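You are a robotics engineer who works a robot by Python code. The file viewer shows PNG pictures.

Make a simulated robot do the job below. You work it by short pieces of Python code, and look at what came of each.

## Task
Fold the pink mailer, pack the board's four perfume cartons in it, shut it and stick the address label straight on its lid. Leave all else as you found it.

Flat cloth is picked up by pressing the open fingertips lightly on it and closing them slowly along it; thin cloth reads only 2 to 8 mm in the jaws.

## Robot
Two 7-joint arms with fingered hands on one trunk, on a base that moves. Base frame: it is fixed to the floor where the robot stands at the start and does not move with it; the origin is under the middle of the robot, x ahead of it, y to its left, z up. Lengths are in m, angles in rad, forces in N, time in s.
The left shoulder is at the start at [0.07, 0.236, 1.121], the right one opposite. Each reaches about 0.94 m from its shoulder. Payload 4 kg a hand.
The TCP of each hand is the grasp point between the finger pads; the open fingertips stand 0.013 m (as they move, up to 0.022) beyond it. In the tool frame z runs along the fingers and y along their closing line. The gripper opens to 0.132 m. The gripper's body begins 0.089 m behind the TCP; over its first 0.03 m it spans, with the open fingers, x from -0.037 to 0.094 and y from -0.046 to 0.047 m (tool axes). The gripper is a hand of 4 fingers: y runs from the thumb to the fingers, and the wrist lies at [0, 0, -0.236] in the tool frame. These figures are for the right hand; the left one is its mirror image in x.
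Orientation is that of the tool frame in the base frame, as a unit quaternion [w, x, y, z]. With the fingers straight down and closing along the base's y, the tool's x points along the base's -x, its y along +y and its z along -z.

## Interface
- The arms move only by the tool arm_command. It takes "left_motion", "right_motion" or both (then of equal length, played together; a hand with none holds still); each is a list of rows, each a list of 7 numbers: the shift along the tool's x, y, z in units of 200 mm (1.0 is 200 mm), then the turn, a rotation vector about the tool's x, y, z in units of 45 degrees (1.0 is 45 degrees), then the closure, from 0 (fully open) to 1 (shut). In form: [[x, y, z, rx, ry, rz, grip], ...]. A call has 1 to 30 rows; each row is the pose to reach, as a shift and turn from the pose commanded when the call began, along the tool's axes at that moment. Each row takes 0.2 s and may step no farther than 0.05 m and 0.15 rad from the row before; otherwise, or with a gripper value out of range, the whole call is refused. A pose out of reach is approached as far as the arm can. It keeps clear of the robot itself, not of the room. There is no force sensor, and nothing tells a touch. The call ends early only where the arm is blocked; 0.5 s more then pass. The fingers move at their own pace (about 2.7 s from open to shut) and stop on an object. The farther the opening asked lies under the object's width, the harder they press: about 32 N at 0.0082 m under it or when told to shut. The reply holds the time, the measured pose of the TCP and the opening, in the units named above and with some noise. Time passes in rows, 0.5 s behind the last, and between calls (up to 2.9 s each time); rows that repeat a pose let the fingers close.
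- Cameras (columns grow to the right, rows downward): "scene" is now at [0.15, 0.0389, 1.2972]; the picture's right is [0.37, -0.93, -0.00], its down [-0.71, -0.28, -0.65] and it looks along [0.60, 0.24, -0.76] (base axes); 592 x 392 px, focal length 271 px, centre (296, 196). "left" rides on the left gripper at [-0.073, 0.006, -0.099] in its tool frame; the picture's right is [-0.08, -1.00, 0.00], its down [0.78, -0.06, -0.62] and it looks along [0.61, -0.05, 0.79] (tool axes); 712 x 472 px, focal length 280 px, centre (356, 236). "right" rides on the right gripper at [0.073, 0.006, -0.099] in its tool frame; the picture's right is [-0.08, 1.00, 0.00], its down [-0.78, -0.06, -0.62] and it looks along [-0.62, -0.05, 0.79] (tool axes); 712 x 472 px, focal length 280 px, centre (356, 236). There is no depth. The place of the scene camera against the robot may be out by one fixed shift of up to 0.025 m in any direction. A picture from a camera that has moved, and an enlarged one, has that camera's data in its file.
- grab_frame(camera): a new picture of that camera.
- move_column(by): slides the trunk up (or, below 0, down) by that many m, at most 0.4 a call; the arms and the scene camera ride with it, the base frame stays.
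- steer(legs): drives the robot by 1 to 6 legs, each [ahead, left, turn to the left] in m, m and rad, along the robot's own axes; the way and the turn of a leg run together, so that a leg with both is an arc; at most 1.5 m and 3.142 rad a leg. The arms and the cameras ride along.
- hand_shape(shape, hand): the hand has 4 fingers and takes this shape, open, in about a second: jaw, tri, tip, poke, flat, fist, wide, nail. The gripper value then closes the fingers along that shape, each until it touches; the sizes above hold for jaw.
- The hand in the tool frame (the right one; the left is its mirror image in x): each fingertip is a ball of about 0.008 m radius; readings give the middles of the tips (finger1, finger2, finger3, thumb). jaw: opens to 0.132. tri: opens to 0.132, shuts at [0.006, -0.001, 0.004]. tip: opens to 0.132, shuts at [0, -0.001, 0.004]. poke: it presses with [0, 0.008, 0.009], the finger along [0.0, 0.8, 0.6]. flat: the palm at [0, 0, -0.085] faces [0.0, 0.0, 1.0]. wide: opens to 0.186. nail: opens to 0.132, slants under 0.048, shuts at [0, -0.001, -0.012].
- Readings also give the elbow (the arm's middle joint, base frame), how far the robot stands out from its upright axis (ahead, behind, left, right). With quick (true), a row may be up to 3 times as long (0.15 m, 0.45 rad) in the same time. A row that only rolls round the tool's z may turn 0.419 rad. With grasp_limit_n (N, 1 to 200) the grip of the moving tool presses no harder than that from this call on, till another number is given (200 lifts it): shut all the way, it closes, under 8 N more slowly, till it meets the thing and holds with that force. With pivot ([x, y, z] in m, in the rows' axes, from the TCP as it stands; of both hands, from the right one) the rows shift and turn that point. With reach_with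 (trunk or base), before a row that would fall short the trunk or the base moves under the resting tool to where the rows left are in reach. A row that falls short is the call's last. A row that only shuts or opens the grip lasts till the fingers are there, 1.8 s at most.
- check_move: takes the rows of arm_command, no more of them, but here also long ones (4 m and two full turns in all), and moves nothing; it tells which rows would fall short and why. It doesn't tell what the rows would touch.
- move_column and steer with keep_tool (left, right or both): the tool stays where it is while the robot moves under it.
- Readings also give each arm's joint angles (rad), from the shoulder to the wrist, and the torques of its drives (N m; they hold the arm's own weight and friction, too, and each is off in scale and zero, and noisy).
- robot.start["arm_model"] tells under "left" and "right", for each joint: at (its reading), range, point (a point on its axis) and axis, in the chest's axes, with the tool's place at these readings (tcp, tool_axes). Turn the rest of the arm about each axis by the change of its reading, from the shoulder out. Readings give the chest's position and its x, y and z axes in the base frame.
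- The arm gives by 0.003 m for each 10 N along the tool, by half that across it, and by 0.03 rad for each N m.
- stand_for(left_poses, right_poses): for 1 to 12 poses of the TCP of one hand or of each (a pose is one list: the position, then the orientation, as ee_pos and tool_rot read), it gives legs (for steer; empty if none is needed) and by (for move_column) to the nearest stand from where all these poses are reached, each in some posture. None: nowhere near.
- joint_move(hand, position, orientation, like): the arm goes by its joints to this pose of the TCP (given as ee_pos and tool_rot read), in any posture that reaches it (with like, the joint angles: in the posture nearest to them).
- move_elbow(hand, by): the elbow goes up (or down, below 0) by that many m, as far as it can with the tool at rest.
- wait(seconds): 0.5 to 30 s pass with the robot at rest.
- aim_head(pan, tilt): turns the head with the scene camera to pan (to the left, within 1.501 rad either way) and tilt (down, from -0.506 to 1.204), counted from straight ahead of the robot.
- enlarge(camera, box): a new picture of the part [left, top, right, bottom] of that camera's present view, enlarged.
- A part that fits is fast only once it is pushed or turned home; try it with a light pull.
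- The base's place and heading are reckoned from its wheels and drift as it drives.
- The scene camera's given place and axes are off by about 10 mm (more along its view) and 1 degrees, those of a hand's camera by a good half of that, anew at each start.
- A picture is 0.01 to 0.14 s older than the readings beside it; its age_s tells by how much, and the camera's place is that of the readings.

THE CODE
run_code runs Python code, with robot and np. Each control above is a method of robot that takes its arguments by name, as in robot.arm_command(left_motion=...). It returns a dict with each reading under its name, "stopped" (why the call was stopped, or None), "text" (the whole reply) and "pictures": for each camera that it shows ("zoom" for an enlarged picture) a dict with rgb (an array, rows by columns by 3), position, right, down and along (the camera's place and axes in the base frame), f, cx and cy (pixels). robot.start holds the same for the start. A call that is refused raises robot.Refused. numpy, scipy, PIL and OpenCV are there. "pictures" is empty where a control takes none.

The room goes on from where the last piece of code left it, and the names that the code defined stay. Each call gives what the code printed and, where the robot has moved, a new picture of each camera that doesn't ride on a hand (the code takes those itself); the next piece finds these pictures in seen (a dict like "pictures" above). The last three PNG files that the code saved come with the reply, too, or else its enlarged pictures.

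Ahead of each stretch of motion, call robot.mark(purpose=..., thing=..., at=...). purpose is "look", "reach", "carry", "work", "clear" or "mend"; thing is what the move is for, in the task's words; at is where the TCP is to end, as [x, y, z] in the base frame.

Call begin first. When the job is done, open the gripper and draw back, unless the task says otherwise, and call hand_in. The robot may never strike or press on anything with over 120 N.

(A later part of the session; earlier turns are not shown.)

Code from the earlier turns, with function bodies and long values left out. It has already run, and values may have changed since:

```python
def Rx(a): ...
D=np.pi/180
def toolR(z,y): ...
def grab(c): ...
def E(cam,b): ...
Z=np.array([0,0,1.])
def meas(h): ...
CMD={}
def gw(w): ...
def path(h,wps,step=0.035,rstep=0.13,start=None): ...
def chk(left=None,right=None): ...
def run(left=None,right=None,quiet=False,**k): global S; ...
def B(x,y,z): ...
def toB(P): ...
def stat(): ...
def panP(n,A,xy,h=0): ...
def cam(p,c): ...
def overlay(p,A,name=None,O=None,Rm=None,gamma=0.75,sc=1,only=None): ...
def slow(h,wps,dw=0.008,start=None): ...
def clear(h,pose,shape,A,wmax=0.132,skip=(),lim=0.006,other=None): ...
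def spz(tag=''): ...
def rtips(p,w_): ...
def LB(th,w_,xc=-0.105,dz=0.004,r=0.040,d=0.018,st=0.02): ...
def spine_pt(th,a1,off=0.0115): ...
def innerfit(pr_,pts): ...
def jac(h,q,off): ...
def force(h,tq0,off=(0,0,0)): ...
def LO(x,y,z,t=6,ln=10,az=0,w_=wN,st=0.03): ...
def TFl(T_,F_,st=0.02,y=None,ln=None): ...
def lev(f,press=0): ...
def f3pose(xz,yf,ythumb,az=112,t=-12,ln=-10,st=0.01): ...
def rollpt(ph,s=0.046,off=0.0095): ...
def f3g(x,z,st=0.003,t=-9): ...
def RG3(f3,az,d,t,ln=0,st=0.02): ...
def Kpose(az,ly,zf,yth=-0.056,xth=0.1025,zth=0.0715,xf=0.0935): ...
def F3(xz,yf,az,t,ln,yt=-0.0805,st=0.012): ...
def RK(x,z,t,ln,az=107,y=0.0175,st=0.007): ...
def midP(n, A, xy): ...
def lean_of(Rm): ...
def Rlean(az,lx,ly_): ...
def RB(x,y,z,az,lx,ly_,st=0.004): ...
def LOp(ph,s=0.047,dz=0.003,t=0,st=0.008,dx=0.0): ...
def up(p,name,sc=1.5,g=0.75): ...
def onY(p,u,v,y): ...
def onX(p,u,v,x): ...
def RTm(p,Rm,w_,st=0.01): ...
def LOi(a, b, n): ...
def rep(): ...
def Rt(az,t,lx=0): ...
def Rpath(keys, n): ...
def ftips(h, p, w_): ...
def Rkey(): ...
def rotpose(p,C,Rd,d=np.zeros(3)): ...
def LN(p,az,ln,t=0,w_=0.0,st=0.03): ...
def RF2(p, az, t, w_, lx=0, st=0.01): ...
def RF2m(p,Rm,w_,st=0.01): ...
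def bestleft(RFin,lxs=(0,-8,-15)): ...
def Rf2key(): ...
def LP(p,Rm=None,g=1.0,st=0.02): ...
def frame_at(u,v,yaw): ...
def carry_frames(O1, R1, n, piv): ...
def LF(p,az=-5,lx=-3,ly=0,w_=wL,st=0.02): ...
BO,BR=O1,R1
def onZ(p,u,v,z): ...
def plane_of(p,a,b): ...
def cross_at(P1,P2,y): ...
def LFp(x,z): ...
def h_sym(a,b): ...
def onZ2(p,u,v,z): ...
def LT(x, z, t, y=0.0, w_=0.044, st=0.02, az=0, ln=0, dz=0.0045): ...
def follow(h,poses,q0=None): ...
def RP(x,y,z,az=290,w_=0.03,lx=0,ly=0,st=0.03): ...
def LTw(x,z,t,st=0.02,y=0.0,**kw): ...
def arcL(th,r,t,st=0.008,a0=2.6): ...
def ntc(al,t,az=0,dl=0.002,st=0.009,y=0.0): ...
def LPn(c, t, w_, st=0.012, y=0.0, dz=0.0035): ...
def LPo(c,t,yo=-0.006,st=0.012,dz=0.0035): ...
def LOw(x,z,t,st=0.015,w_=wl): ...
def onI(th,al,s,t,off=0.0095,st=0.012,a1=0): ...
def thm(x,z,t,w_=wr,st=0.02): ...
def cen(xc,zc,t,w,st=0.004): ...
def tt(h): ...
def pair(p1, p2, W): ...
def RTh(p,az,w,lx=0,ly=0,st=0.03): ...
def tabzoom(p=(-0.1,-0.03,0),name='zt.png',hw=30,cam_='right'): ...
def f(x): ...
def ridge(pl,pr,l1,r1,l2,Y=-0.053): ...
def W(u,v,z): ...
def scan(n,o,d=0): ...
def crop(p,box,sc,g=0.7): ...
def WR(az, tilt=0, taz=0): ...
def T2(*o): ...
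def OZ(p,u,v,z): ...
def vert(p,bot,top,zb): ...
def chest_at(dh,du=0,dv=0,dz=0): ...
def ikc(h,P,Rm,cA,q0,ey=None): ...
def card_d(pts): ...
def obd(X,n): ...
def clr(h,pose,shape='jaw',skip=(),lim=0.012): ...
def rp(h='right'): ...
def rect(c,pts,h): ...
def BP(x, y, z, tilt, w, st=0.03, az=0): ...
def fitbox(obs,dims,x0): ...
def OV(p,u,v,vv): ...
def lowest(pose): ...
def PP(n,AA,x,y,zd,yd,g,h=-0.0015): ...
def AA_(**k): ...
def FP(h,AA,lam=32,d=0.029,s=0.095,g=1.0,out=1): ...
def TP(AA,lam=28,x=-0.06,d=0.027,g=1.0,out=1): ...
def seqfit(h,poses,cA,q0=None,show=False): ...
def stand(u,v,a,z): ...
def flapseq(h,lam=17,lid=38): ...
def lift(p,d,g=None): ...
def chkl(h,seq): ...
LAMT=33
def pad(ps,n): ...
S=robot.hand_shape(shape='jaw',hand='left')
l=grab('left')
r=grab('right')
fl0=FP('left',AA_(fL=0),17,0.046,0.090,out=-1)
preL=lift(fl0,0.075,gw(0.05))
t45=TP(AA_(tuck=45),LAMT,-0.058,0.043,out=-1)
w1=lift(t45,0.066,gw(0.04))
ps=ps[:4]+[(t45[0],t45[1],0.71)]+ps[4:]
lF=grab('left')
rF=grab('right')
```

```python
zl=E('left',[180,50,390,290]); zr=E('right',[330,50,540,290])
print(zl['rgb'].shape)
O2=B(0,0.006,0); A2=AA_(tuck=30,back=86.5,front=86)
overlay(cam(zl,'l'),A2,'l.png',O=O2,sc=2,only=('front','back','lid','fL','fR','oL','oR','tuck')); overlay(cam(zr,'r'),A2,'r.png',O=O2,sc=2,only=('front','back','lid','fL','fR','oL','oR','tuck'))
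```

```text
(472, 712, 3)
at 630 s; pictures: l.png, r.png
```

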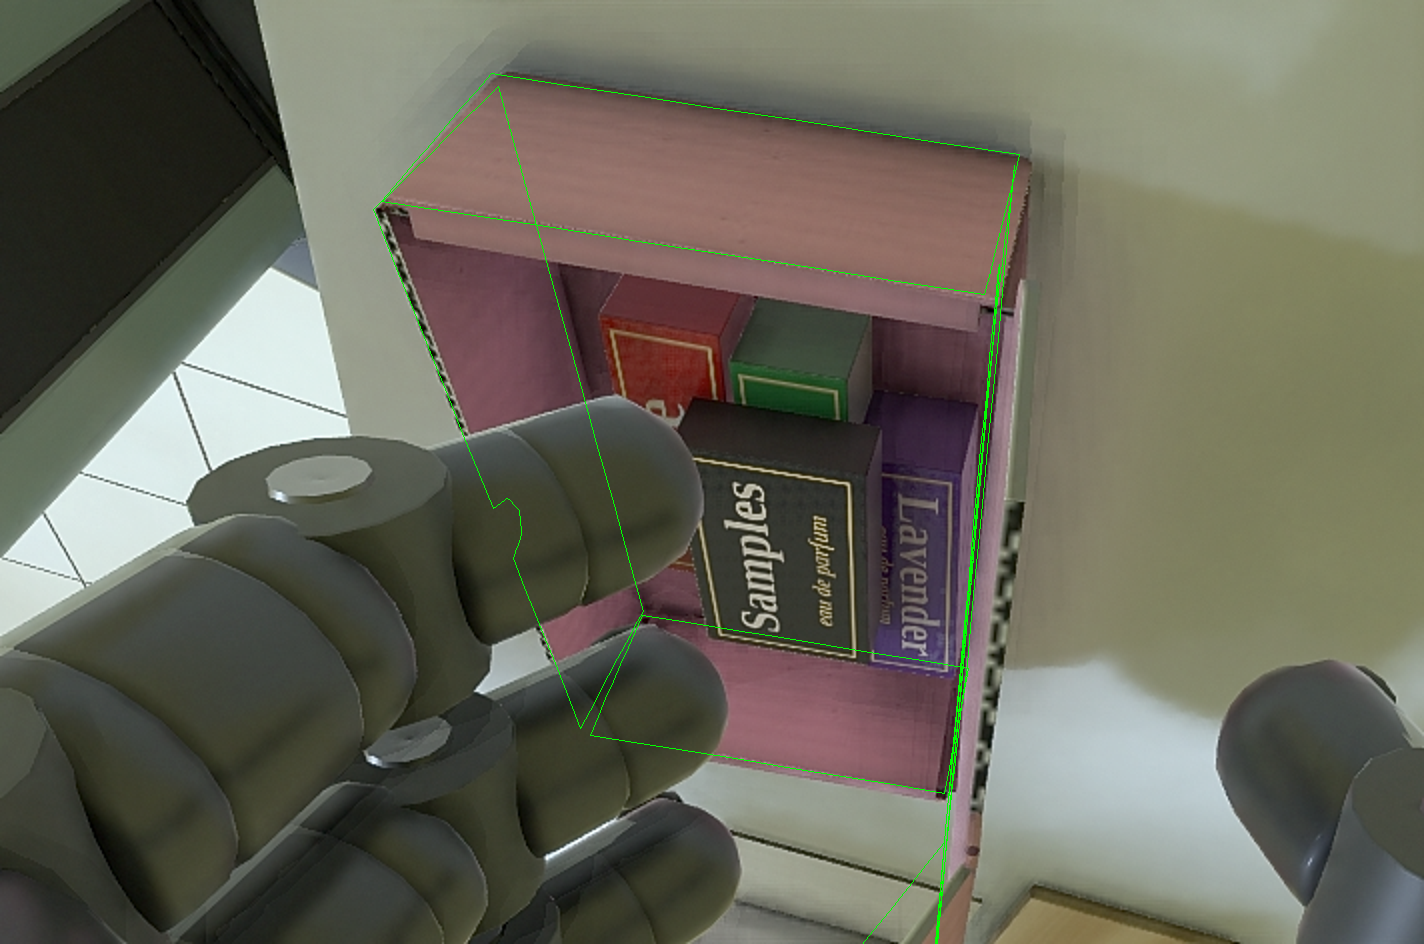

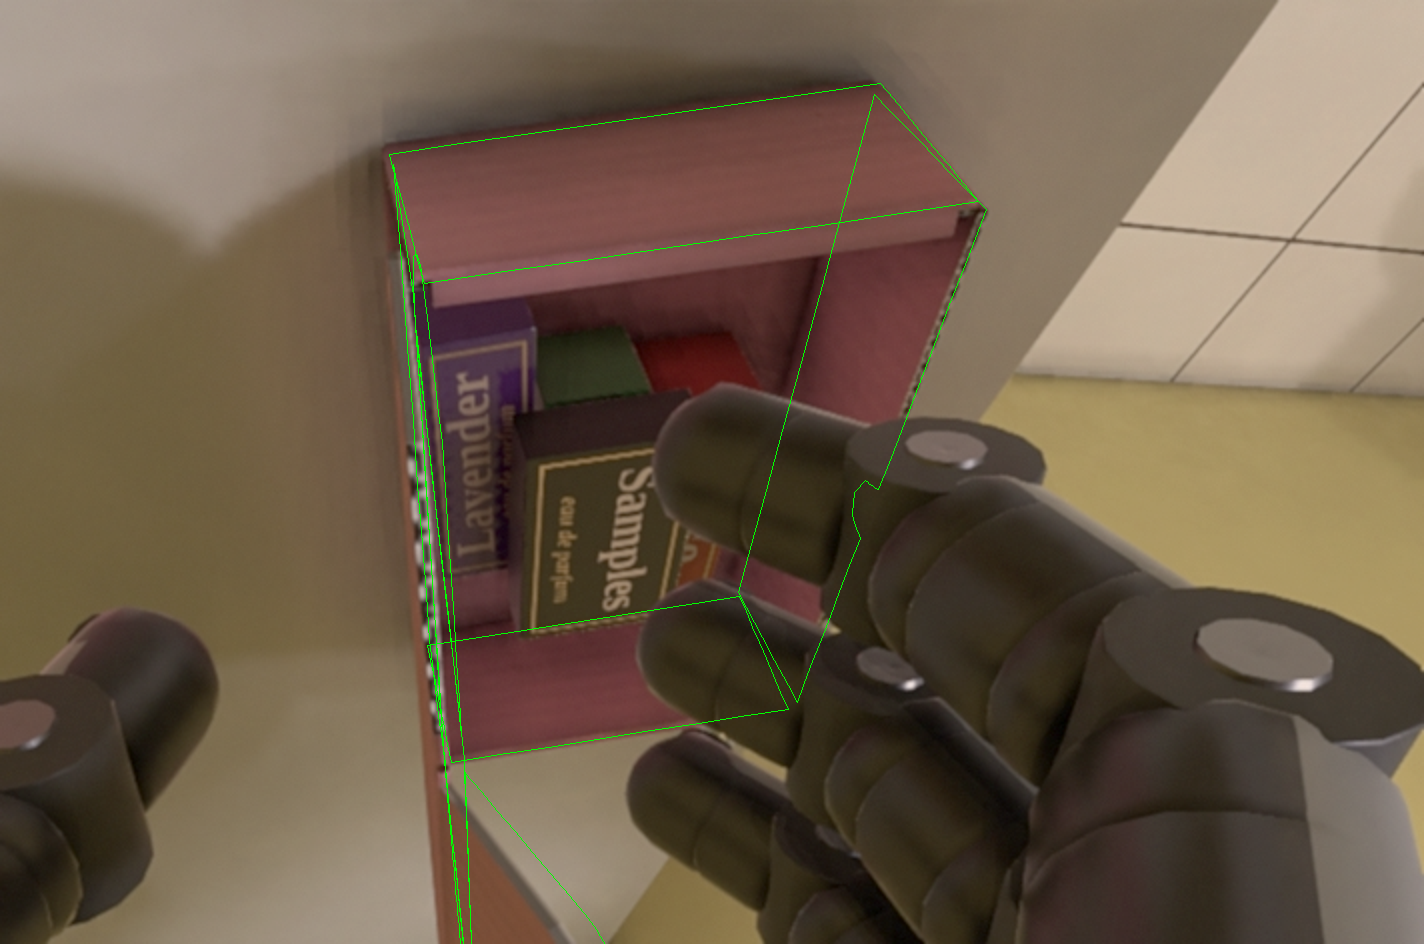

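```python
BO=B(0,0.0065,0)
def mid(n,AA,xy): return BO+BR@(panP(n,AA,xy)[0]+[0,0,-0.0015])
obs=[(('fL',(-0.1502,0.131+0.0588)),cam(zl,'l'),1014/2,502/2),(('fL',(-0.1502,0.131+0.1072)),cam(zl,'l'),977/2,812/2),(('fR',(0.1502,0.131+0.0588)),cam(zr,'r'),416/2,445/2),(('fR',(0.1502,0.131+0.1072)),cam(zr,'r'),437/2,728/2)]
for (pn,xy),c,u_,v_ in obs:
    m=toB(mid(pn,AA_(back=85.5,lid=-1.2),xy)); print(pn,m.round(4),onZ(c,u_,v_,m[2]))
```

```text
fL [-0.1502  0.0794  0.1191] [-0.1006  0.084   0.1191]
fL [-0.1502  0.0842  0.1673] [-0.0591  0.0866  0.1673]
fR [0.1502 0.0794 0.1191] [0.1073 0.0799 0.1191]
fR [0.1502 0.0842 0.1673] [0.0698 0.0847 0.1673]
at 630 s; pictures: none, as the robot has not moved
```

```python
obs=[(('fL',(-0.1502,0.131+0.1072)),cam(zl,'l'),1014/2,502/2),(('fL',(-0.0964,0.131+0.1265)),cam(zl,'l'),977/2,812/2),(('fR',(0.1502,0.131+0.1072)),cam(zr,'r'),416/2,445/2),(('fR',(0.0964,0.131+0.1265)),cam(zr,'r'),437/2,728/2)]
for (pn,xy),c,u_,v_ in obs:
    m=toB(mid(pn,AA_(back=85.5,lid=-1.2),xy)); print(pn,m.round(4),onZ(c,u_,v_,m[2]))
```

```text
fL [-0.1502  0.0842  0.1673] [-0.1459  0.086   0.1673]
fL [-0.0964  0.0862  0.1865] [-0.0914  0.0873  0.1865]
fR [0.1502 0.0842 0.1673] [0.149  0.0848 0.1673]
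fR [0.0964 0.0862 0.1865] [0.0976 0.0867 0.1865]
at 630 s; pictures: none, as the robot has not moved
```

```python
BO=B(0.001,0,0); A=AA_(back=85.1,tuck=30,front=86)
def FM(h,AA,lam=17,d=0.045,s=0.090,g=1.0):
    sg=1 if h=='right' else -1
    p=PP('fR' if sg>0 else 'fL',AA,sg*(0.0964+d),0.131+s,(-sg*np.sin(lam*D),-np.cos(lam*D),0),(0,0,1),g,h=0)
    return (p[0]-Z*0.0015,p[1],p[2])
As=[AA_(fR=a,fL=a) for a in np.arange(0,99,7)]
Al=[AA_(fR=98,fL=98,back=b,lid=l) for b,l in ((88,0),(90,2),(90,8),(90,14),(90,20),(90,26),(90,32),(90,38))]
sL=[FM('left',a) for a in As+Al]; sR=[FM('right',a) for a in As+Al]
for a,pl_,pr_ in list(zip(As+Al,sL,sR))[::2]:
    print(a['fR'],a['lid'],toB(pr_[0]).round(3),clear('right',pr_,'jaw',a,skip=('fR',),lim=0.008,other=('left',pl_,'jaw',0.132)),clr('right',pr_,lim=0.04))
chk(left=sL,right=sR)
```

```text
0 -1.183404204755319 [0.143 0.083 0.154] [] []
14 -1.183404204755319 [0.141 0.072 0.156] [] [('card', 'cam', 31)]
28 -1.183404204755319 [0.137 0.062 0.157] [] []
42 -1.183404204755319 [0.13  0.052 0.158] [] []
56 -1.183404204755319 [0.121 0.045 0.158] [] []
70 -1.183404204755319 [0.111 0.04  0.159] [] []
84 -1.183404204755319 [0.1   0.038 0.159] [] []
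98 -1.183404204755319 [0.089 0.039 0.159] [('tuck', 'f3_0', 5)] []
98 2 [0.089 0.02  0.153] [('tuck', 'f3_0', 5)] []
98 14 [0.089 0.001 0.141] [('tuck', 'f3_0', 5)] []
98 26 [ 0.089 -0.014  0.126] [('tuck', 'f3_0', 6)] []
98 38 [ 0.089 -0.025  0.107] [('tuck', 'f3_0', 6)] []
right hand would fall short: row 23 (row 23: joint 2, 3, 5, 7 at its end (1 is at the shoulder); short by 0.009 m and 0.087 rad; another posture of the arm reaches the last pose; with reach_with the robot looks for a place from which the rows are in reach)
left fingertips at the last pose, as now bent (base frame): [[0.426, 0.307, 0.841], [0.434, 0.317, 0.86], [0.443, 0.328, 0.878], [0.388, 0.366, 0.854]]
right fingertips at the last pose, as now bent (base frame): [[0.489, 0.221, 0.842], [0.501, 0.226, 0.861], [0.513, 0.231, 0.879], [0.532, 0.167, 0.856]]
at 630 s; pictures: scene
```

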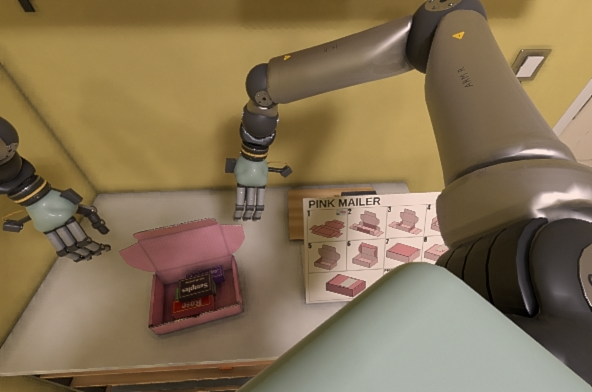

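```python
robot.mark(purpose='reach',thing='mailer lid side flaps',at=sR[0][0].tolist())
def into(h,p): return path(h,[(p[0],p[1],gw(0.02),0.019)])+[(p[0],p[1],g) for g in (0.93,1.0,1.0,1.0)]
run(left=into('left',sL[0]),right=into('right',sR[0]),quiet=True)
print(S['left_grip_width'],S['right_grip_width']); print(tt('left'),tt('right'))
robot.mark(purpose='work',thing='mailer lid side flaps (fold)',at=sR[14][0].tolist())
run(left=sL[1:8],right=sR[1:8]); print(tt('left'),tt('right'))
l=grab('left'); r=grab('right')
overlay(cam(l,'l'),As[7],'l.png',sc=1.5,only=('front','back','lid','fL','fR','oL','oR','tuck')); overlay(cam(r,'r'),As[7],'r.png',sc=1.5,only=('front','back','lid','fL','fR','oL','oR','tuck'))
```

```text
0.0 0.0031
[[-0.0232 -0.0077 -0.0032]
 [ 0.0005  0.0093  0.0061]
 [ 0.0229  0.0048  0.0038]
 [ 0.0002 -0.0053  0.0019]] [[ 0.0234 -0.0091 -0.0014]
 [ 0.0002  0.0103  0.0033]
 [-0.0237  0.0058  0.0028]
 [ 0.0002 -0.0045 -0.001 ]]
t 635.5 chest [0.1644, -0.1325, 1.2993]
left box [-0.126   0.0445  0.1567] err(box)mm [ 0.  -4.1 -1.4] rot [ 0.004 -0.004 -0.007] w 0.0 elb uvz [0.252 0.316 1.3  ]
   q [1.606, 0.412, -1.901, 1.389, -1.044, 0.164, -0.031] tq [23.2, 2.7, 8.49, -2.91, -0.09, -0.35, 0.25]
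right box [0.1228 0.0491 0.1578] err(box)mm [-3.2  0.5 -0.3] rot [0.002 0.008 0.003] w 0.001 elb uvz [ 0.627 -0.367  1.332]
   q [1.735, 0.681, -2.061, 1.904, -0.956, -0.115, 0.805] tq [18.11, 0.45, 6.32, 1.3, -1.03, 0.09, 0.27]
[[-0.0233 -0.0075 -0.0014]
 [ 0.0005  0.0093  0.0061]
 [ 0.0226  0.0063  0.0053]
 [-0.0003 -0.006   0.001 ]] [[ 0.0228 -0.0097 -0.0026]
 [ 0.      0.0098  0.0049]
 [-0.0226  0.0067  0.0039]
 [-0.0004 -0.0052  0.0006]]
at 636 s; pictures: scene, l.png, r.png
```

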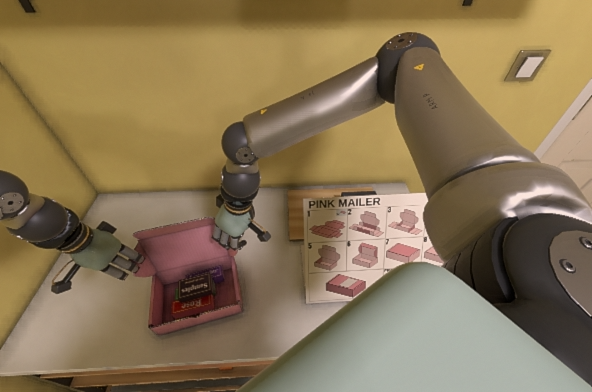

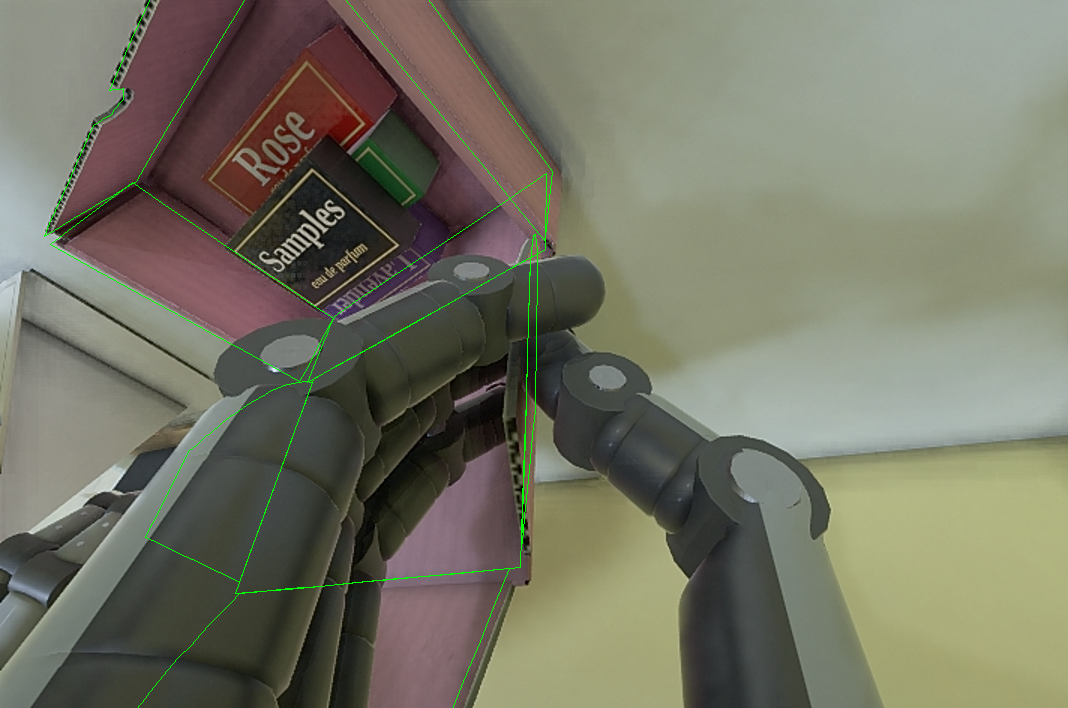

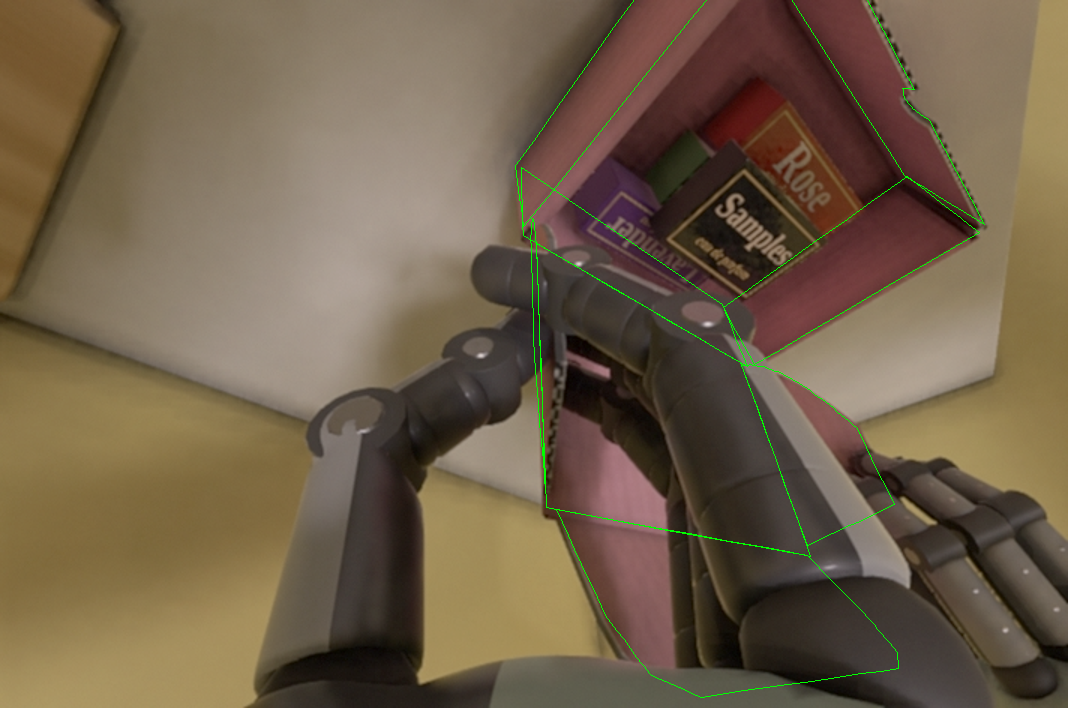

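```python
run(left=sL[8:15],right=sR[8:15]); print(tt('left'),tt('right')); rep()
l=grab('left'); r=grab('right')
ON=('front','back','lid','fL','fR','oL','oR','sL','sR','tuck')
overlay(cam(l,'l'),As[14],'l.png',sc=1.5,only=ON); overlay(cam(r,'r'),As[14],'r.png',sc=1.5,only=ON)
z=E('scene',[100,170,290,340]); up(z,'z.png',1.5)
chk(left=sL[15:],right=sR[15:])
```

```text
t 637.5 chest [0.1651, -0.1335, 1.303]
left box [-0.0896  0.0356  0.1568] err(box)mm [-0.7 -2.9 -2.4] rot [ 0.005 -0.004 -0.004] w 0.0 elb uvz [0.28  0.289 1.284]
   q [1.532, 0.297, -1.772, 1.491, -1.257, -0.194, 0.986] tq [21.46, 2.48, 8.02, -1.48, -0.82, -0.61, 0.27]
right box [0.0853 0.0389 0.1592] err(box)mm [-3.6  0.3 -0. ] rot [0.004 0.002 0.009] w 0.001 elb uvz [ 0.614 -0.261  1.326]
   q [1.674, 0.379, -1.963, 1.758, -1.267, -0.159, 1.831] tq [20.21, 1.86, 6.39, 0.4, -1.58, -0.22, 0.4]
[[-0.0233 -0.0075 -0.0014]
 [ 0.0005  0.0093  0.0061]
 [ 0.0226  0.0063  0.0053]
 [-0.0003 -0.006   0.001 ]] [[ 0.0237 -0.0101 -0.0028]
 [-0.      0.0098  0.0049]
 [-0.0226  0.0067  0.0039]
 [ 0.0001 -0.0047  0.0008]]
L [[-0.0939, 0.0117, 0.1537], [-0.0807, 0.0386, 0.1508], [-0.0865, 0.0595, 0.1559], [-0.0955, 0.0347, 0.1558]]
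R [[0.0923, 0.0139, 0.1575], [0.0758, 0.0411, 0.1543], [0.0816, 0.0625, 0.1597], [0.09, 0.0383, 0.1584]]
FR (array([2.6, 0.1, 6.6]), array([-0.2,  0.9,  0.4, -0.5,  0. ,  0.1,  0.1])) FL (array([-5.2,  0.6,  6.6]), array([ 1.2, -2.5, -0.8, -2. , -0.3,  0.5,  0.3]))
right hand would fall short: row 8 (row 8: joint 2, 3, 5, 7 at its end (1 is at the shoulder); short by 0.008 m and 0.087 rad; another posture of the arm reaches the last pose; with reach_with the robot looks for a place from which the rows are in reach)
left fingertips at the last pose, as now bent (base frame): [[0.394, 0.333, 0.841], [0.419, 0.335, 0.857], [0.425, 0.347, 0.876], [0.407, 0.344, 0.858]]
right fingertips at the last pose, as now bent (base frame): [[0.505, 0.179, 0.843], [0.512, 0.206, 0.859], [0.525, 0.208, 0.878], [0.517, 0.191, 0.86]]
at 637 s; pictures: scene, l.png, r.png, z.png
```

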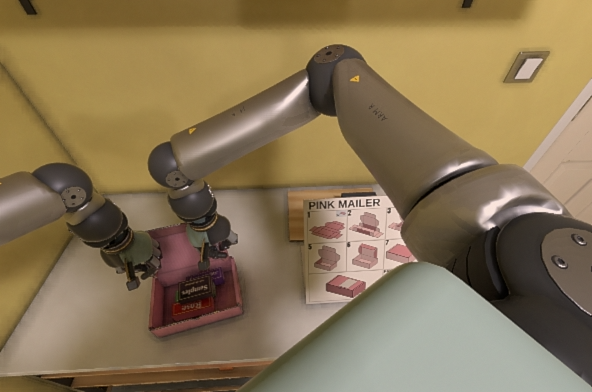

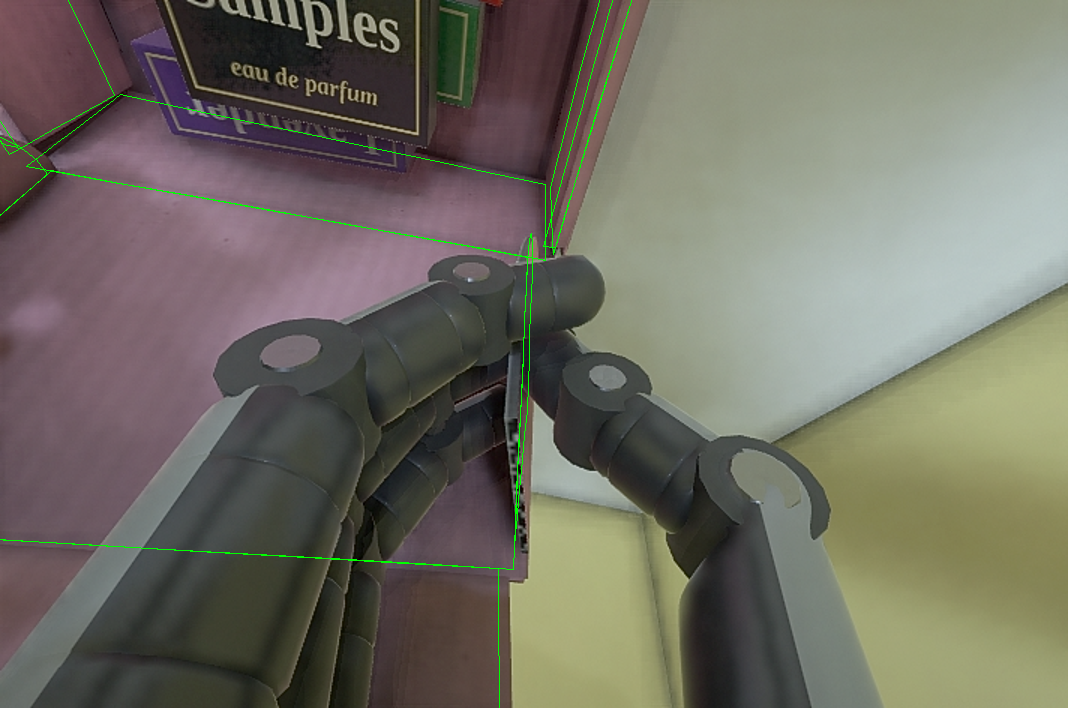

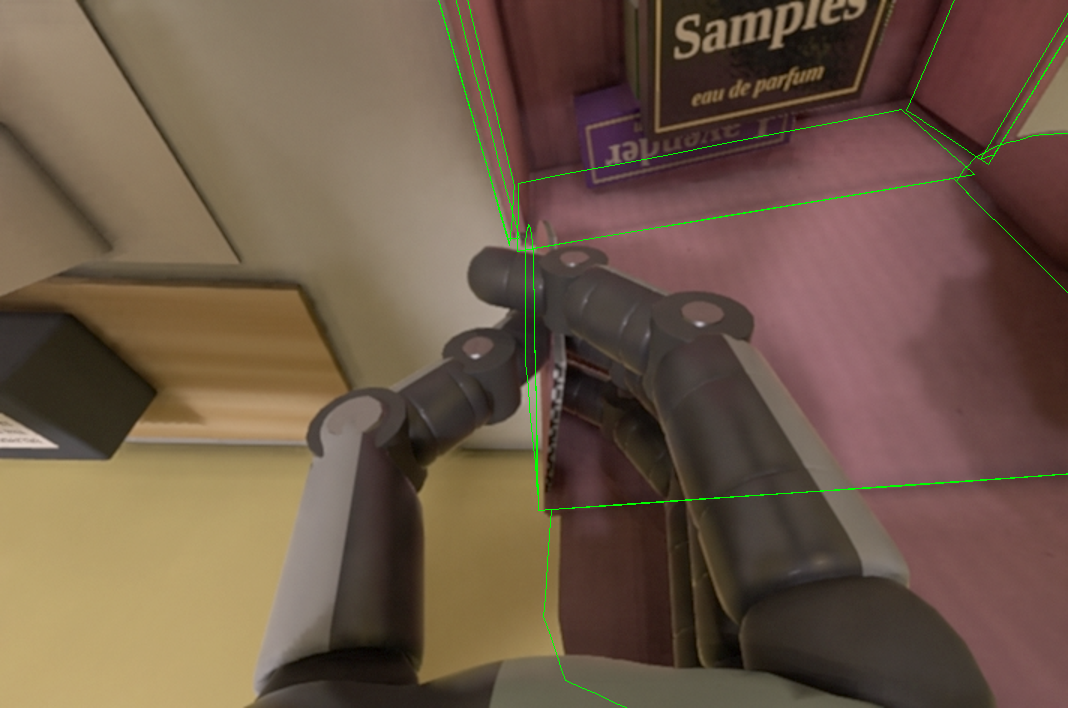

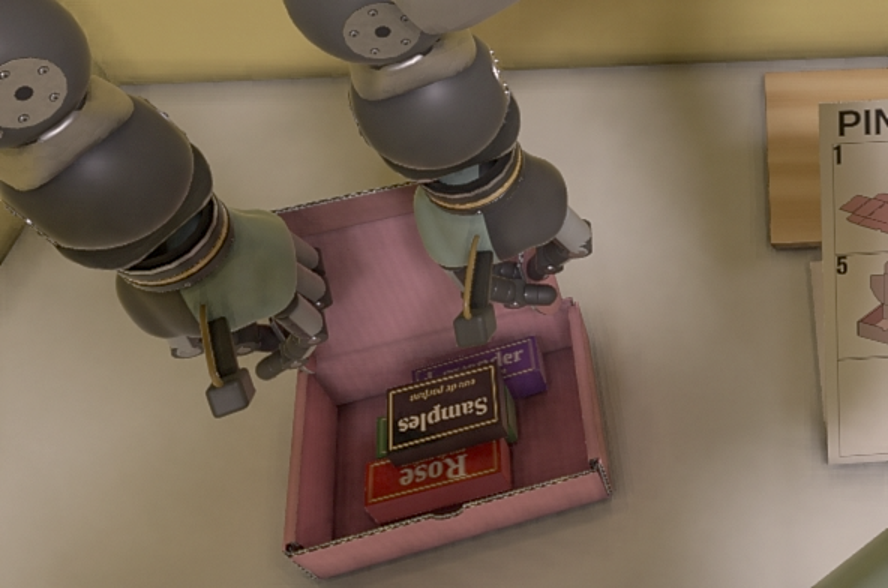

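```python
robot.mark(purpose='work',thing='mailer lid (lower it with the flaps held in)',at=sR[-1][0].tolist())
S=robot.move_elbow(hand='right',by=-0.11); stat()
Al=[AA_(fR=98,fL=98,back=b,lid=l) for b,l in ((88,0),(90,2),(90,8),(90,14),(90,20),(90,26),(90,32),(90,38),(90,43))]
sL2=[FM('left',a) for a in Al]; sR2=[FM('right',a) for a in Al]
chk(left=sL2,right=sR2)
for a,p_ in zip(Al[-3:],sR2[-3:]): print(a['lid'],toB(p_[0]+p_[1]@np.array([0.0237,-0.0101,-0.0028])).round(4),clear('right',p_,'jaw',a,skip=('fR',),lim=0.012))
```

```text
t 638.3 chest [0.1655, -0.1337, 1.3029]
left box [-0.0891  0.0355  0.1568] err(box)mm [-0.1 -3.  -2.4] rot [ 0.003 -0.004 -0.003] w 0.0 elb uvz [0.28  0.292 1.283]
   q [1.527, 0.298, -1.763, 1.491, -1.264, -0.197, 0.984] tq [21.78, 2.47, 8.45, -1.55, -0.49, -0.63, 0.17]
right box [0.0854 0.0384 0.1593] err(box)mm [-3.6 -0.1  0.1] rot [0.002 0.003 0.006] w 0.0009 elb uvz [ 0.621 -0.275  1.28 ]
   q [1.513, 0.424, -1.738, 1.728, -1.438, -0.272, 1.775] tq [20.43, 1.22, 6.4, 1.06, -1.52, -0.26, 0.34]
right hand would fall short: row 8, 9 (row 8: joint 2, 3, 5, 7 at its end (1 is at the shoulder); short by 0.008 m and 0.087 rad; another posture of the arm reaches the last pose; with reach_with the robot looks for a place from which the rows are in reach)
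left fingertips at the last pose, as now bent (base frame): [[0.392, 0.332, 0.832], [0.415, 0.333, 0.85], [0.421, 0.344, 0.869], [0.404, 0.342, 0.85]]
right fingertips at the last pose, as now bent (base frame): [[0.503, 0.178, 0.833], [0.509, 0.204, 0.851], [0.521, 0.205, 0.871], [0.514, 0.189, 0.851]]
32 [ 0.0957 -0.0387  0.0999] [('tuck', 'f3_0', 6)]
38 [ 0.0957 -0.0422  0.0884] [('tuck', 'f3_0', 6)]
43 [ 0.0957 -0.0442  0.0786] [('tuck', 'f3_0', 6)]
at 638 s; pictures: scene
```

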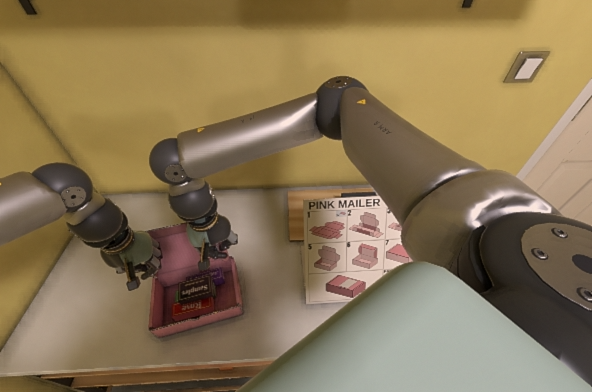

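```python
run(left=sL2[:7],right=sR2[:7]); print(tt('left'),tt('right')); rep()
l=grab('left'); r=grab('right')
overlay(cam(l,'l'),Al[6],'l.png',sc=1.5,only=ON); overlay(cam(r,'r'),Al[6],'r.png',sc=1.5,only=ON)
z=E('scene',[100,170,290,340]); up(z,'z.png',1.5)
```

```text
t 640.2 chest [0.1633, -0.134, 1.3013]
left box [-0.0902 -0.0224  0.1138] err(box)mm [-1.2 -2.3 -2.7] rot [-0.002 -0.001 -0.006] w 0.0 elb uvz [0.185 0.353 1.238]
   q [1.419, 0.595, -2.236, 2.056, -0.079, -1.073, 0.536] tq [18.12, 3.17, 7.79, 1.31, 1.12, -1.1, 0.21]
right box [ 0.0838 -0.0209  0.1189] err(box)mm [-5.1 -0.8  2.4] rot [ 0.006 -0.001  0.006] w 0.001 elb uvz [ 0.484 -0.067  1.305]
   q [1.662, -0.333, -2.499, 1.955, -1.478, -0.627, 2.986] tq [13.97, 1.16, 1.14, 2.57, -1.12, 1.14, 0.43]
[[-0.0233 -0.0075 -0.0014]
 [-0.      0.0085  0.0049]
 [ 0.0226  0.0063  0.0053]
 [-0.0003 -0.006   0.001 ]] [[ 0.0237 -0.0101 -0.0028]
 [ 0.      0.0098  0.0049]
 [-0.0226  0.0067  0.0039]
 [ 0.0001 -0.0047  0.0008]]
L [[-0.0945, -0.0394, 0.0967], [-0.0819, -0.0178, 0.1112], [-0.0871, -0.003, 0.1277], [-0.0961, -0.0225, 0.1125]]
R [[0.0907, -0.0394, 0.1021], [0.0743, -0.0161, 0.1164], [0.0802, -0.0026, 0.1339], [0.0885, -0.0209, 0.1179]]
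FR (array([ 7.6,  2.5, -3.5]), array([-2.4, -1.6, -1.1,  0.4, -0.5, -0.3,  0.1])) FL (array([-3.3, -0.1,  4.5]), array([-0.4, -0.6, -1.3,  0. ,  0.5, -0.1,  0.2]))
at 640 s; pictures: scene, l.png, r.png, z.png
```

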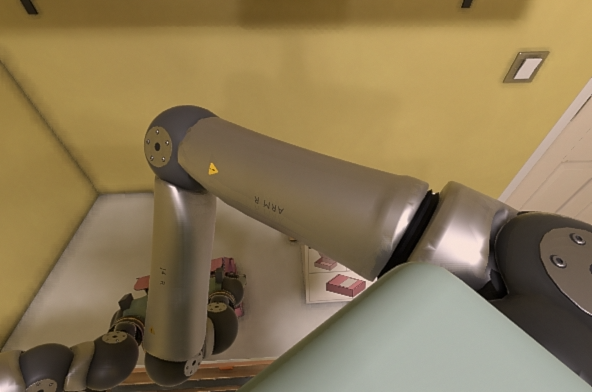

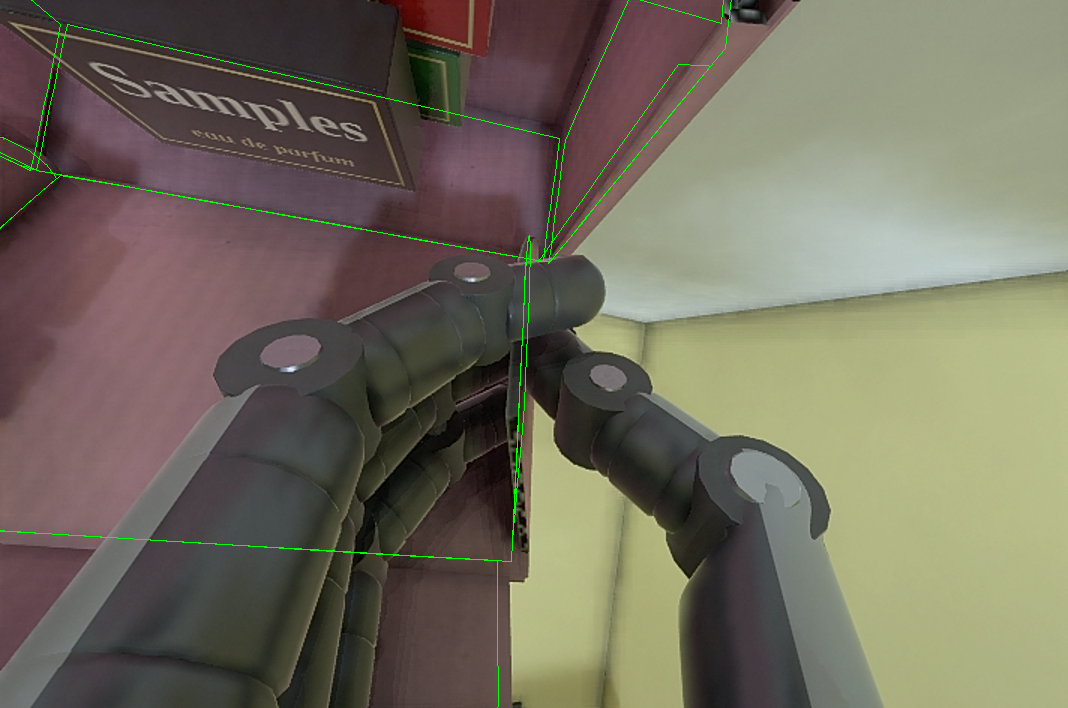

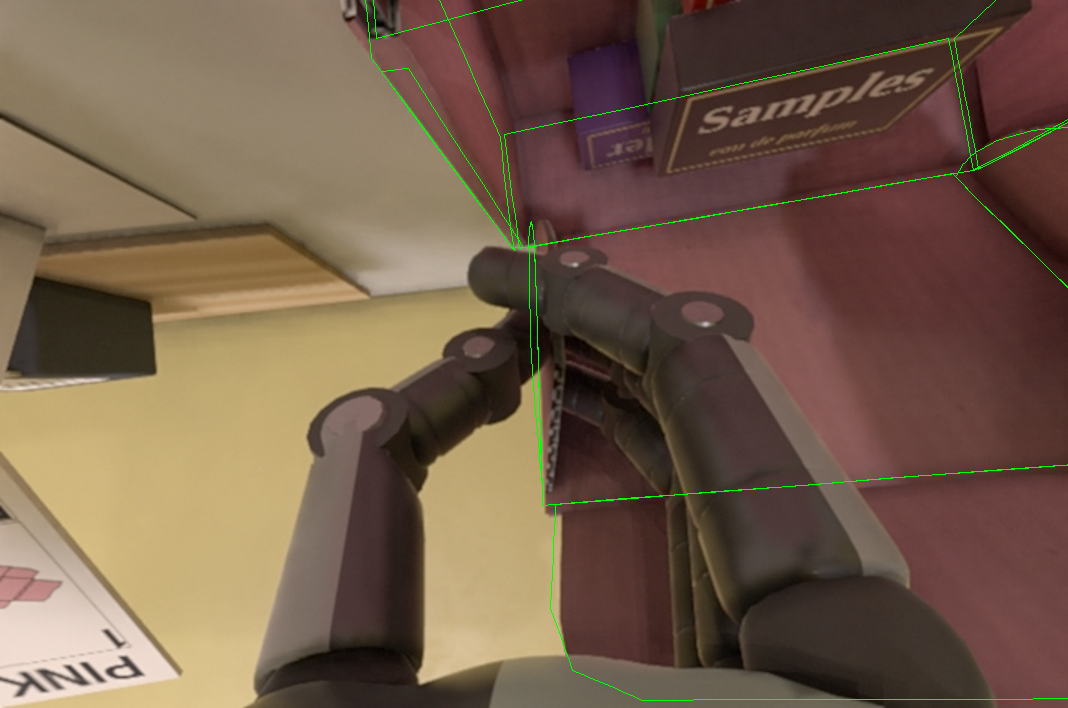

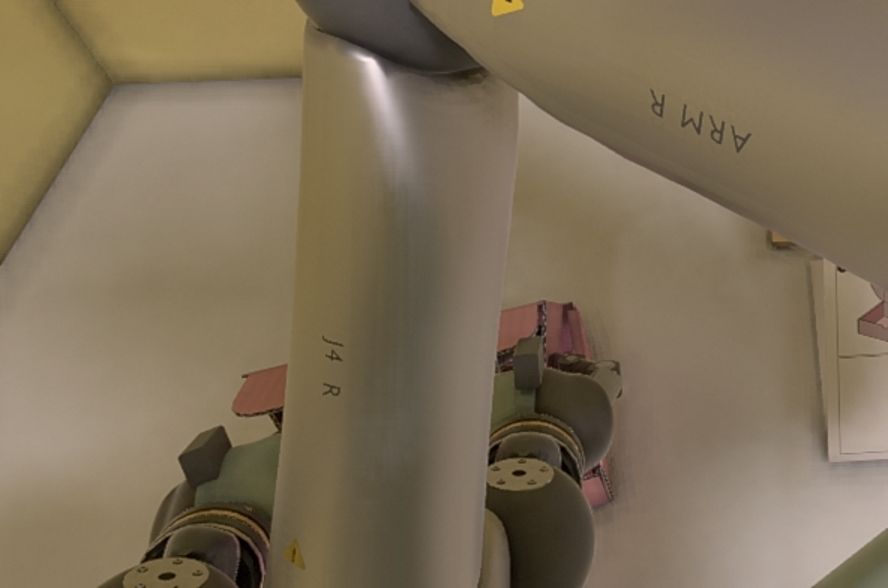

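```python
zl=E('left',[280,0,560,200]); zr=E('right',[200,0,480,200])
up(zl,'l.png',1.8,0.6); up(zr,'r.png',1.8,0.6)
```

```text
at 640 s; pictures: l.png, r.png
```

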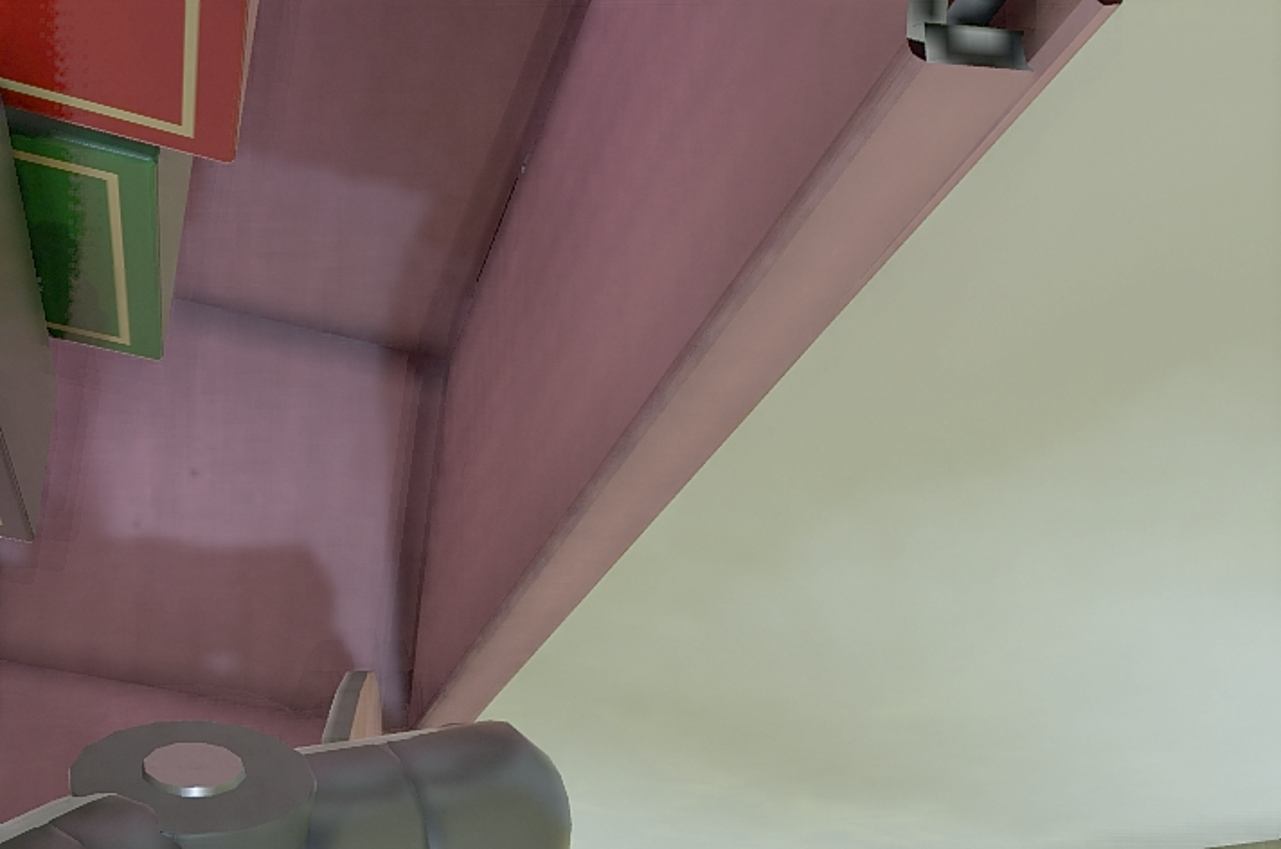

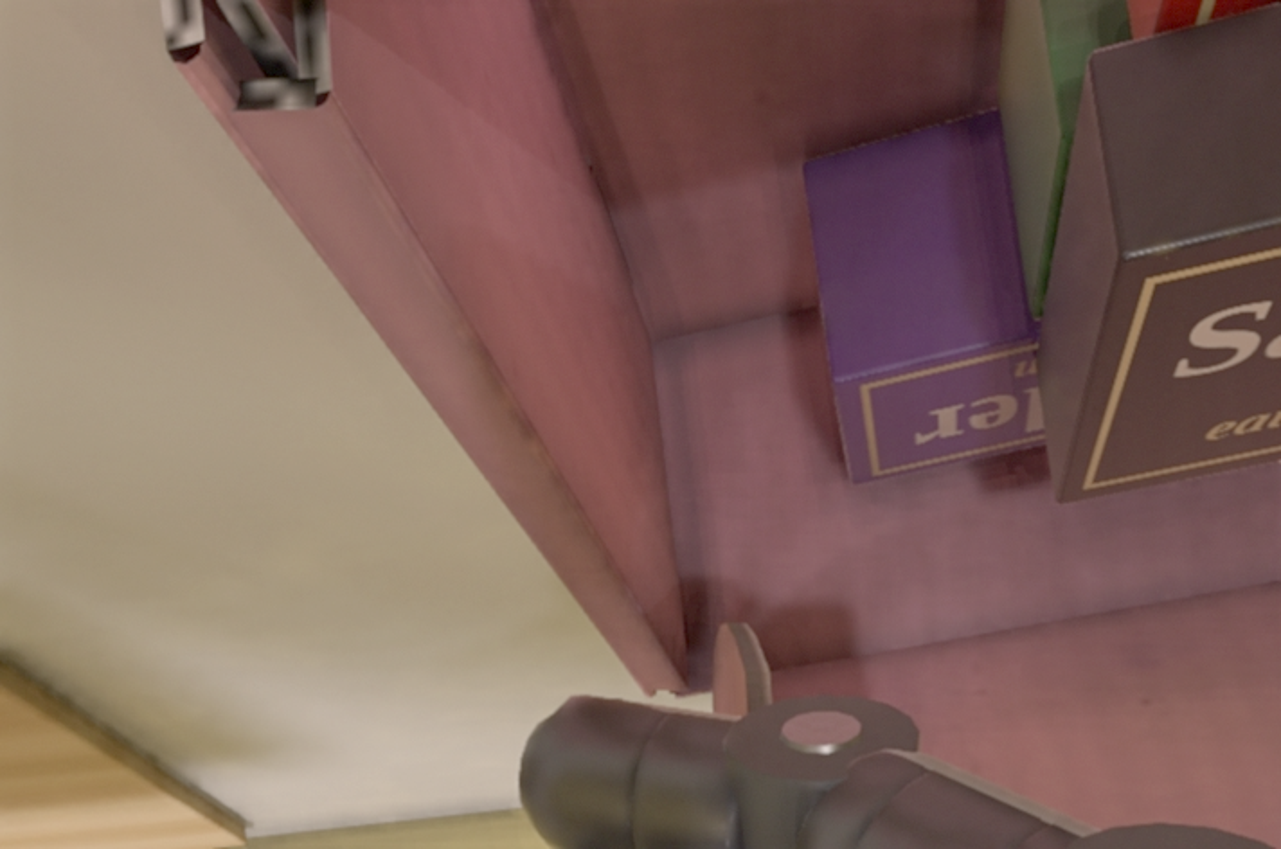

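```python
cl_,cr_=cam(zl,'l'),cam(zr,'r')
print('cams',toB(cl_['position']).round(3),toB(cr_['position']).round(3))
for nm,c,(u_,v_),z_ in (('floor BL',cl_,(447,360),0.0),('floor BR',cr_,(655,342),0.0),('spine FL',cl_,(912,55),0.063),('spine FR',cr_,(330,100),0.063),('spine BL',cl_,(415,728),0.063),('spine BR',cr_,(688,690),0.063)):
    X=np.sign(toB(c['position'])[0])*0.0995-0.003
    print(nm,onZ(c,u_/1.8,v_/1.8,z_),onX(c,u_/1.8,v_/1.8,X), onY(c,u_/1.8,v_/1.8,0.0672 if 'B' in nm[-2] else -0.0657))
```

```text
cams [-0.074 -0.129  0.119] [ 0.07  -0.146  0.13 ]
floor BL [-0.1035  0.0595  0.    ] [-0.1025  0.0533  0.0039] [-0.1047  0.0672 -0.0049]
floor BR [0.0971 0.0586 0.    ] [0.0965 0.0536 0.0031] [ 0.0983  0.0672 -0.0055]
spine FL [-0.1042 -0.0751  0.063 ] [-0.1025 -0.0781  0.0661] [-0.1095 -0.0657  0.0533]
spine FR [ 0.0995 -0.0739  0.063 ] [ 0.0965 -0.0814  0.07  ] [ 0.1028 -0.0657  0.0554]
spine BL [-0.1058  0.0564  0.063 ] [-0.1025  0.0375  0.0687] [-0.1076  0.0672  0.0598]
spine BR [0.0993 0.0603 0.063 ] [0.0965 0.0404 0.0695] [0.1003 0.0672 0.0607]
at 640 s; pictures: none, as the robot has not moved
```

```python
BO=B(-0.002,-0.0085,0)
# lid state now, in the new frame
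A=AA_(back=83,lid=39,fL=100,fR=100,tuck=30)
for h in ('left','right'): print(h,toB(meas(h)[0]).round(4),toB(FM(h,A)[0]).round(4))
R0=(CMD['right'][0],CMD['right'][1],1.0)
def rotX(p,a,d): return (p[0]+BR@np.array(d),BR@Rx(a*D)@BR.T@p[1],p[2])
zt=R0[1][:,2]
e1=(R0[0],R0[1],gw(0.018))
e2=rotX((R0[0]-zt*0.04,R0[1],gw(0.022)),-5,(0.004,0,-0.002))
e3=rotX((R0[0]-zt*0.042,R0[1],gw(0.022)),-14,(0.075,0,0.004))
Rg=BR@toolR((0,0,-1),(0,-1,0))
print(np.round(BR.T@R0[1],2)); print(np.round(BR.T@e3[1],2))
Rv=BR@toolR((0,0.1,-1),(-1,-0.35,0))
e4=(B(0.16,0.0,0.19),Rv,gw(0.03))
e5=(B(0.08,0.075,0.18),BR@toolR((0,0,-1),(-0.4,-1,0)),gw(0.03))
ps=slow('right',[(*e1,0.03)],dw=0.009)
ps+=[ps[-1]]
ps+=path('right',[(*e2,0.015),(*e3,0.025),(*e4,0.035),(*e5,0.035)],start=ps[-1])
for po in ps: print(toB(po[0]).round(3),clear('right',po,'jaw',A,lim=0.006,other=('left',(CMD['left'][0],CMD['left'][1],1),'jaw',0.132)),clr('right',po,lim=0.03))
chk(right=ps)
```

```text
left [-0.0882 -0.0139  0.1138] [-0.0873 -0.0123  0.1162]
right [ 0.0858 -0.0124  0.1189] [ 0.0873 -0.0123  0.1162]
[[-0.13 -0.99  0.04]
 [-0.65  0.12  0.75]
 [-0.75  0.07 -0.66]]
[[-0.13 -0.99  0.04]
 [-0.81  0.13  0.57]
 [-0.57  0.04 -0.82]]
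[ 0.091 -0.012  0.117] [('tuck', 'f3_0', 5), ('fR', 'f2_2', 2)] []
[ 0.091 -0.012  0.117] [('tuck', 'f3_0', 5)] []
[ 0.091 -0.012  0.117] [('tuck', 'f3_0', 5)] []
[ 0.092 -0.022  0.125] [('tuck', 'f3_0', 3), ('fR', 'f2_2', 6)] []
[ 0.093 -0.032  0.133] [('tuck', 'f3_0', 2), ('fR', 'f2_2', 6)] []
[ 0.093 -0.042  0.141] [('tuck', 'f3_0', 0)] []
[ 0.117 -0.042  0.143] [('tuck', 'f3_0', -3)] []
[ 0.141 -0.043  0.146] [('tuck', 'f3_0', 2)] []
[ 0.164 -0.043  0.148] [] []
[ 0.164 -0.036  0.155] [] []
[ 0.163 -0.029  0.162] [] []
[ 0.162 -0.022  0.169] [] []
[ 0.161 -0.014  0.176] [] []
[ 0.161 -0.007  0.183] [] []
[ 0.16 -0.    0.19] [] []
[0.149 0.011 0.189] [] []
[0.137 0.021 0.187] [] []
[0.126 0.032 0.186] [] []
[0.114 0.043 0.184] [] []
[0.103 0.054 0.183] [] []
[0.091 0.064 0.181] [] []
[0.08  0.075 0.18 ] [] []
every row is in reach
right fingertips at the last pose, as now bent (base frame): [[0.598, 0.238, 0.937], [0.572, 0.255, 0.929], [0.57, 0.278, 0.93], [0.587, 0.259, 0.933]]
at 640 s; pictures: scene
```

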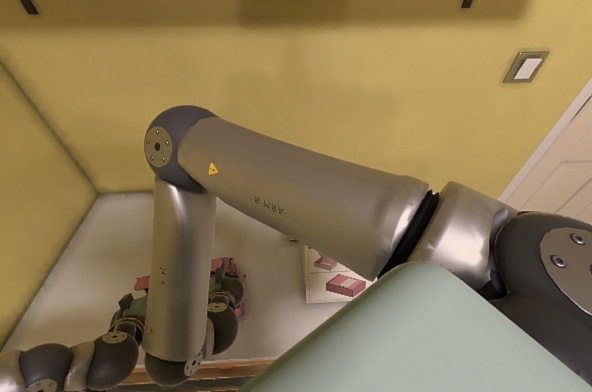

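```python
e2=rotX((R0[0]-zt*0.04,R0[1],gw(0.022)),-3,(0.004,-0.003,-0.005))
e3=rotX((R0[0]-zt*0.042,R0[1],gw(0.022)),-9,(0.075,-0.002,-0.003))
e4=(B(0.155,0.02,0.185),BR@toolR((0,0.0,-1),(-1,-0.9,0)),gw(0.022))
ps=slow('right',[(*e1,0.03)],dw=0.009)
ps+=[ps[-1]]
ps+=path('right',[(*e2,0.015),(*e3,0.025),(*e4,0.035)],start=ps[-1])
print([clear('right',po,'jaw',A,lim=0.004) for po in ps],[clr('right',po,lim=0.03) for po in ps])
t=chk(right=ps)
if 'every row' in t:
    robot.mark(purpose='clear',thing='mailer lid right flap',at=e4[0].tolist())
    run(right=ps)
    l=grab('left'); r=grab('right'); up(l,'l.png',1.5); overlay(cam(r,'r'),AA_(fR=90),'r.png',sc=1.5,only=ON)
    z=E('scene',[100,170,290,340]); up(z,'z.png',1.5)
```

```text
[[('fR', 'f2_2', 2)], [], [], [], [], [], [('tuck', 'f3_0', 4)], [], [], [], [], [], [], [], [], [], [], []] [[], [], [], [], [], [], [], [], [], [], [], [], [], [], [], [], [], []]
right hand would fall short: row 6 (row 6: joint 5, 7 at its end (1 is at the shoulder); short by 0.008 m and 0.0 rad; another posture of the arm reaches the last pose; with reach_with the robot looks for a place from which the rows are in reach)
right fingertips at the last pose, as now bent (base frame): [[0.587, 0.14, 0.942], [0.571, 0.167, 0.934], [0.579, 0.189, 0.935], [0.586, 0.164, 0.938]]
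at 640 s; pictures: scene
```

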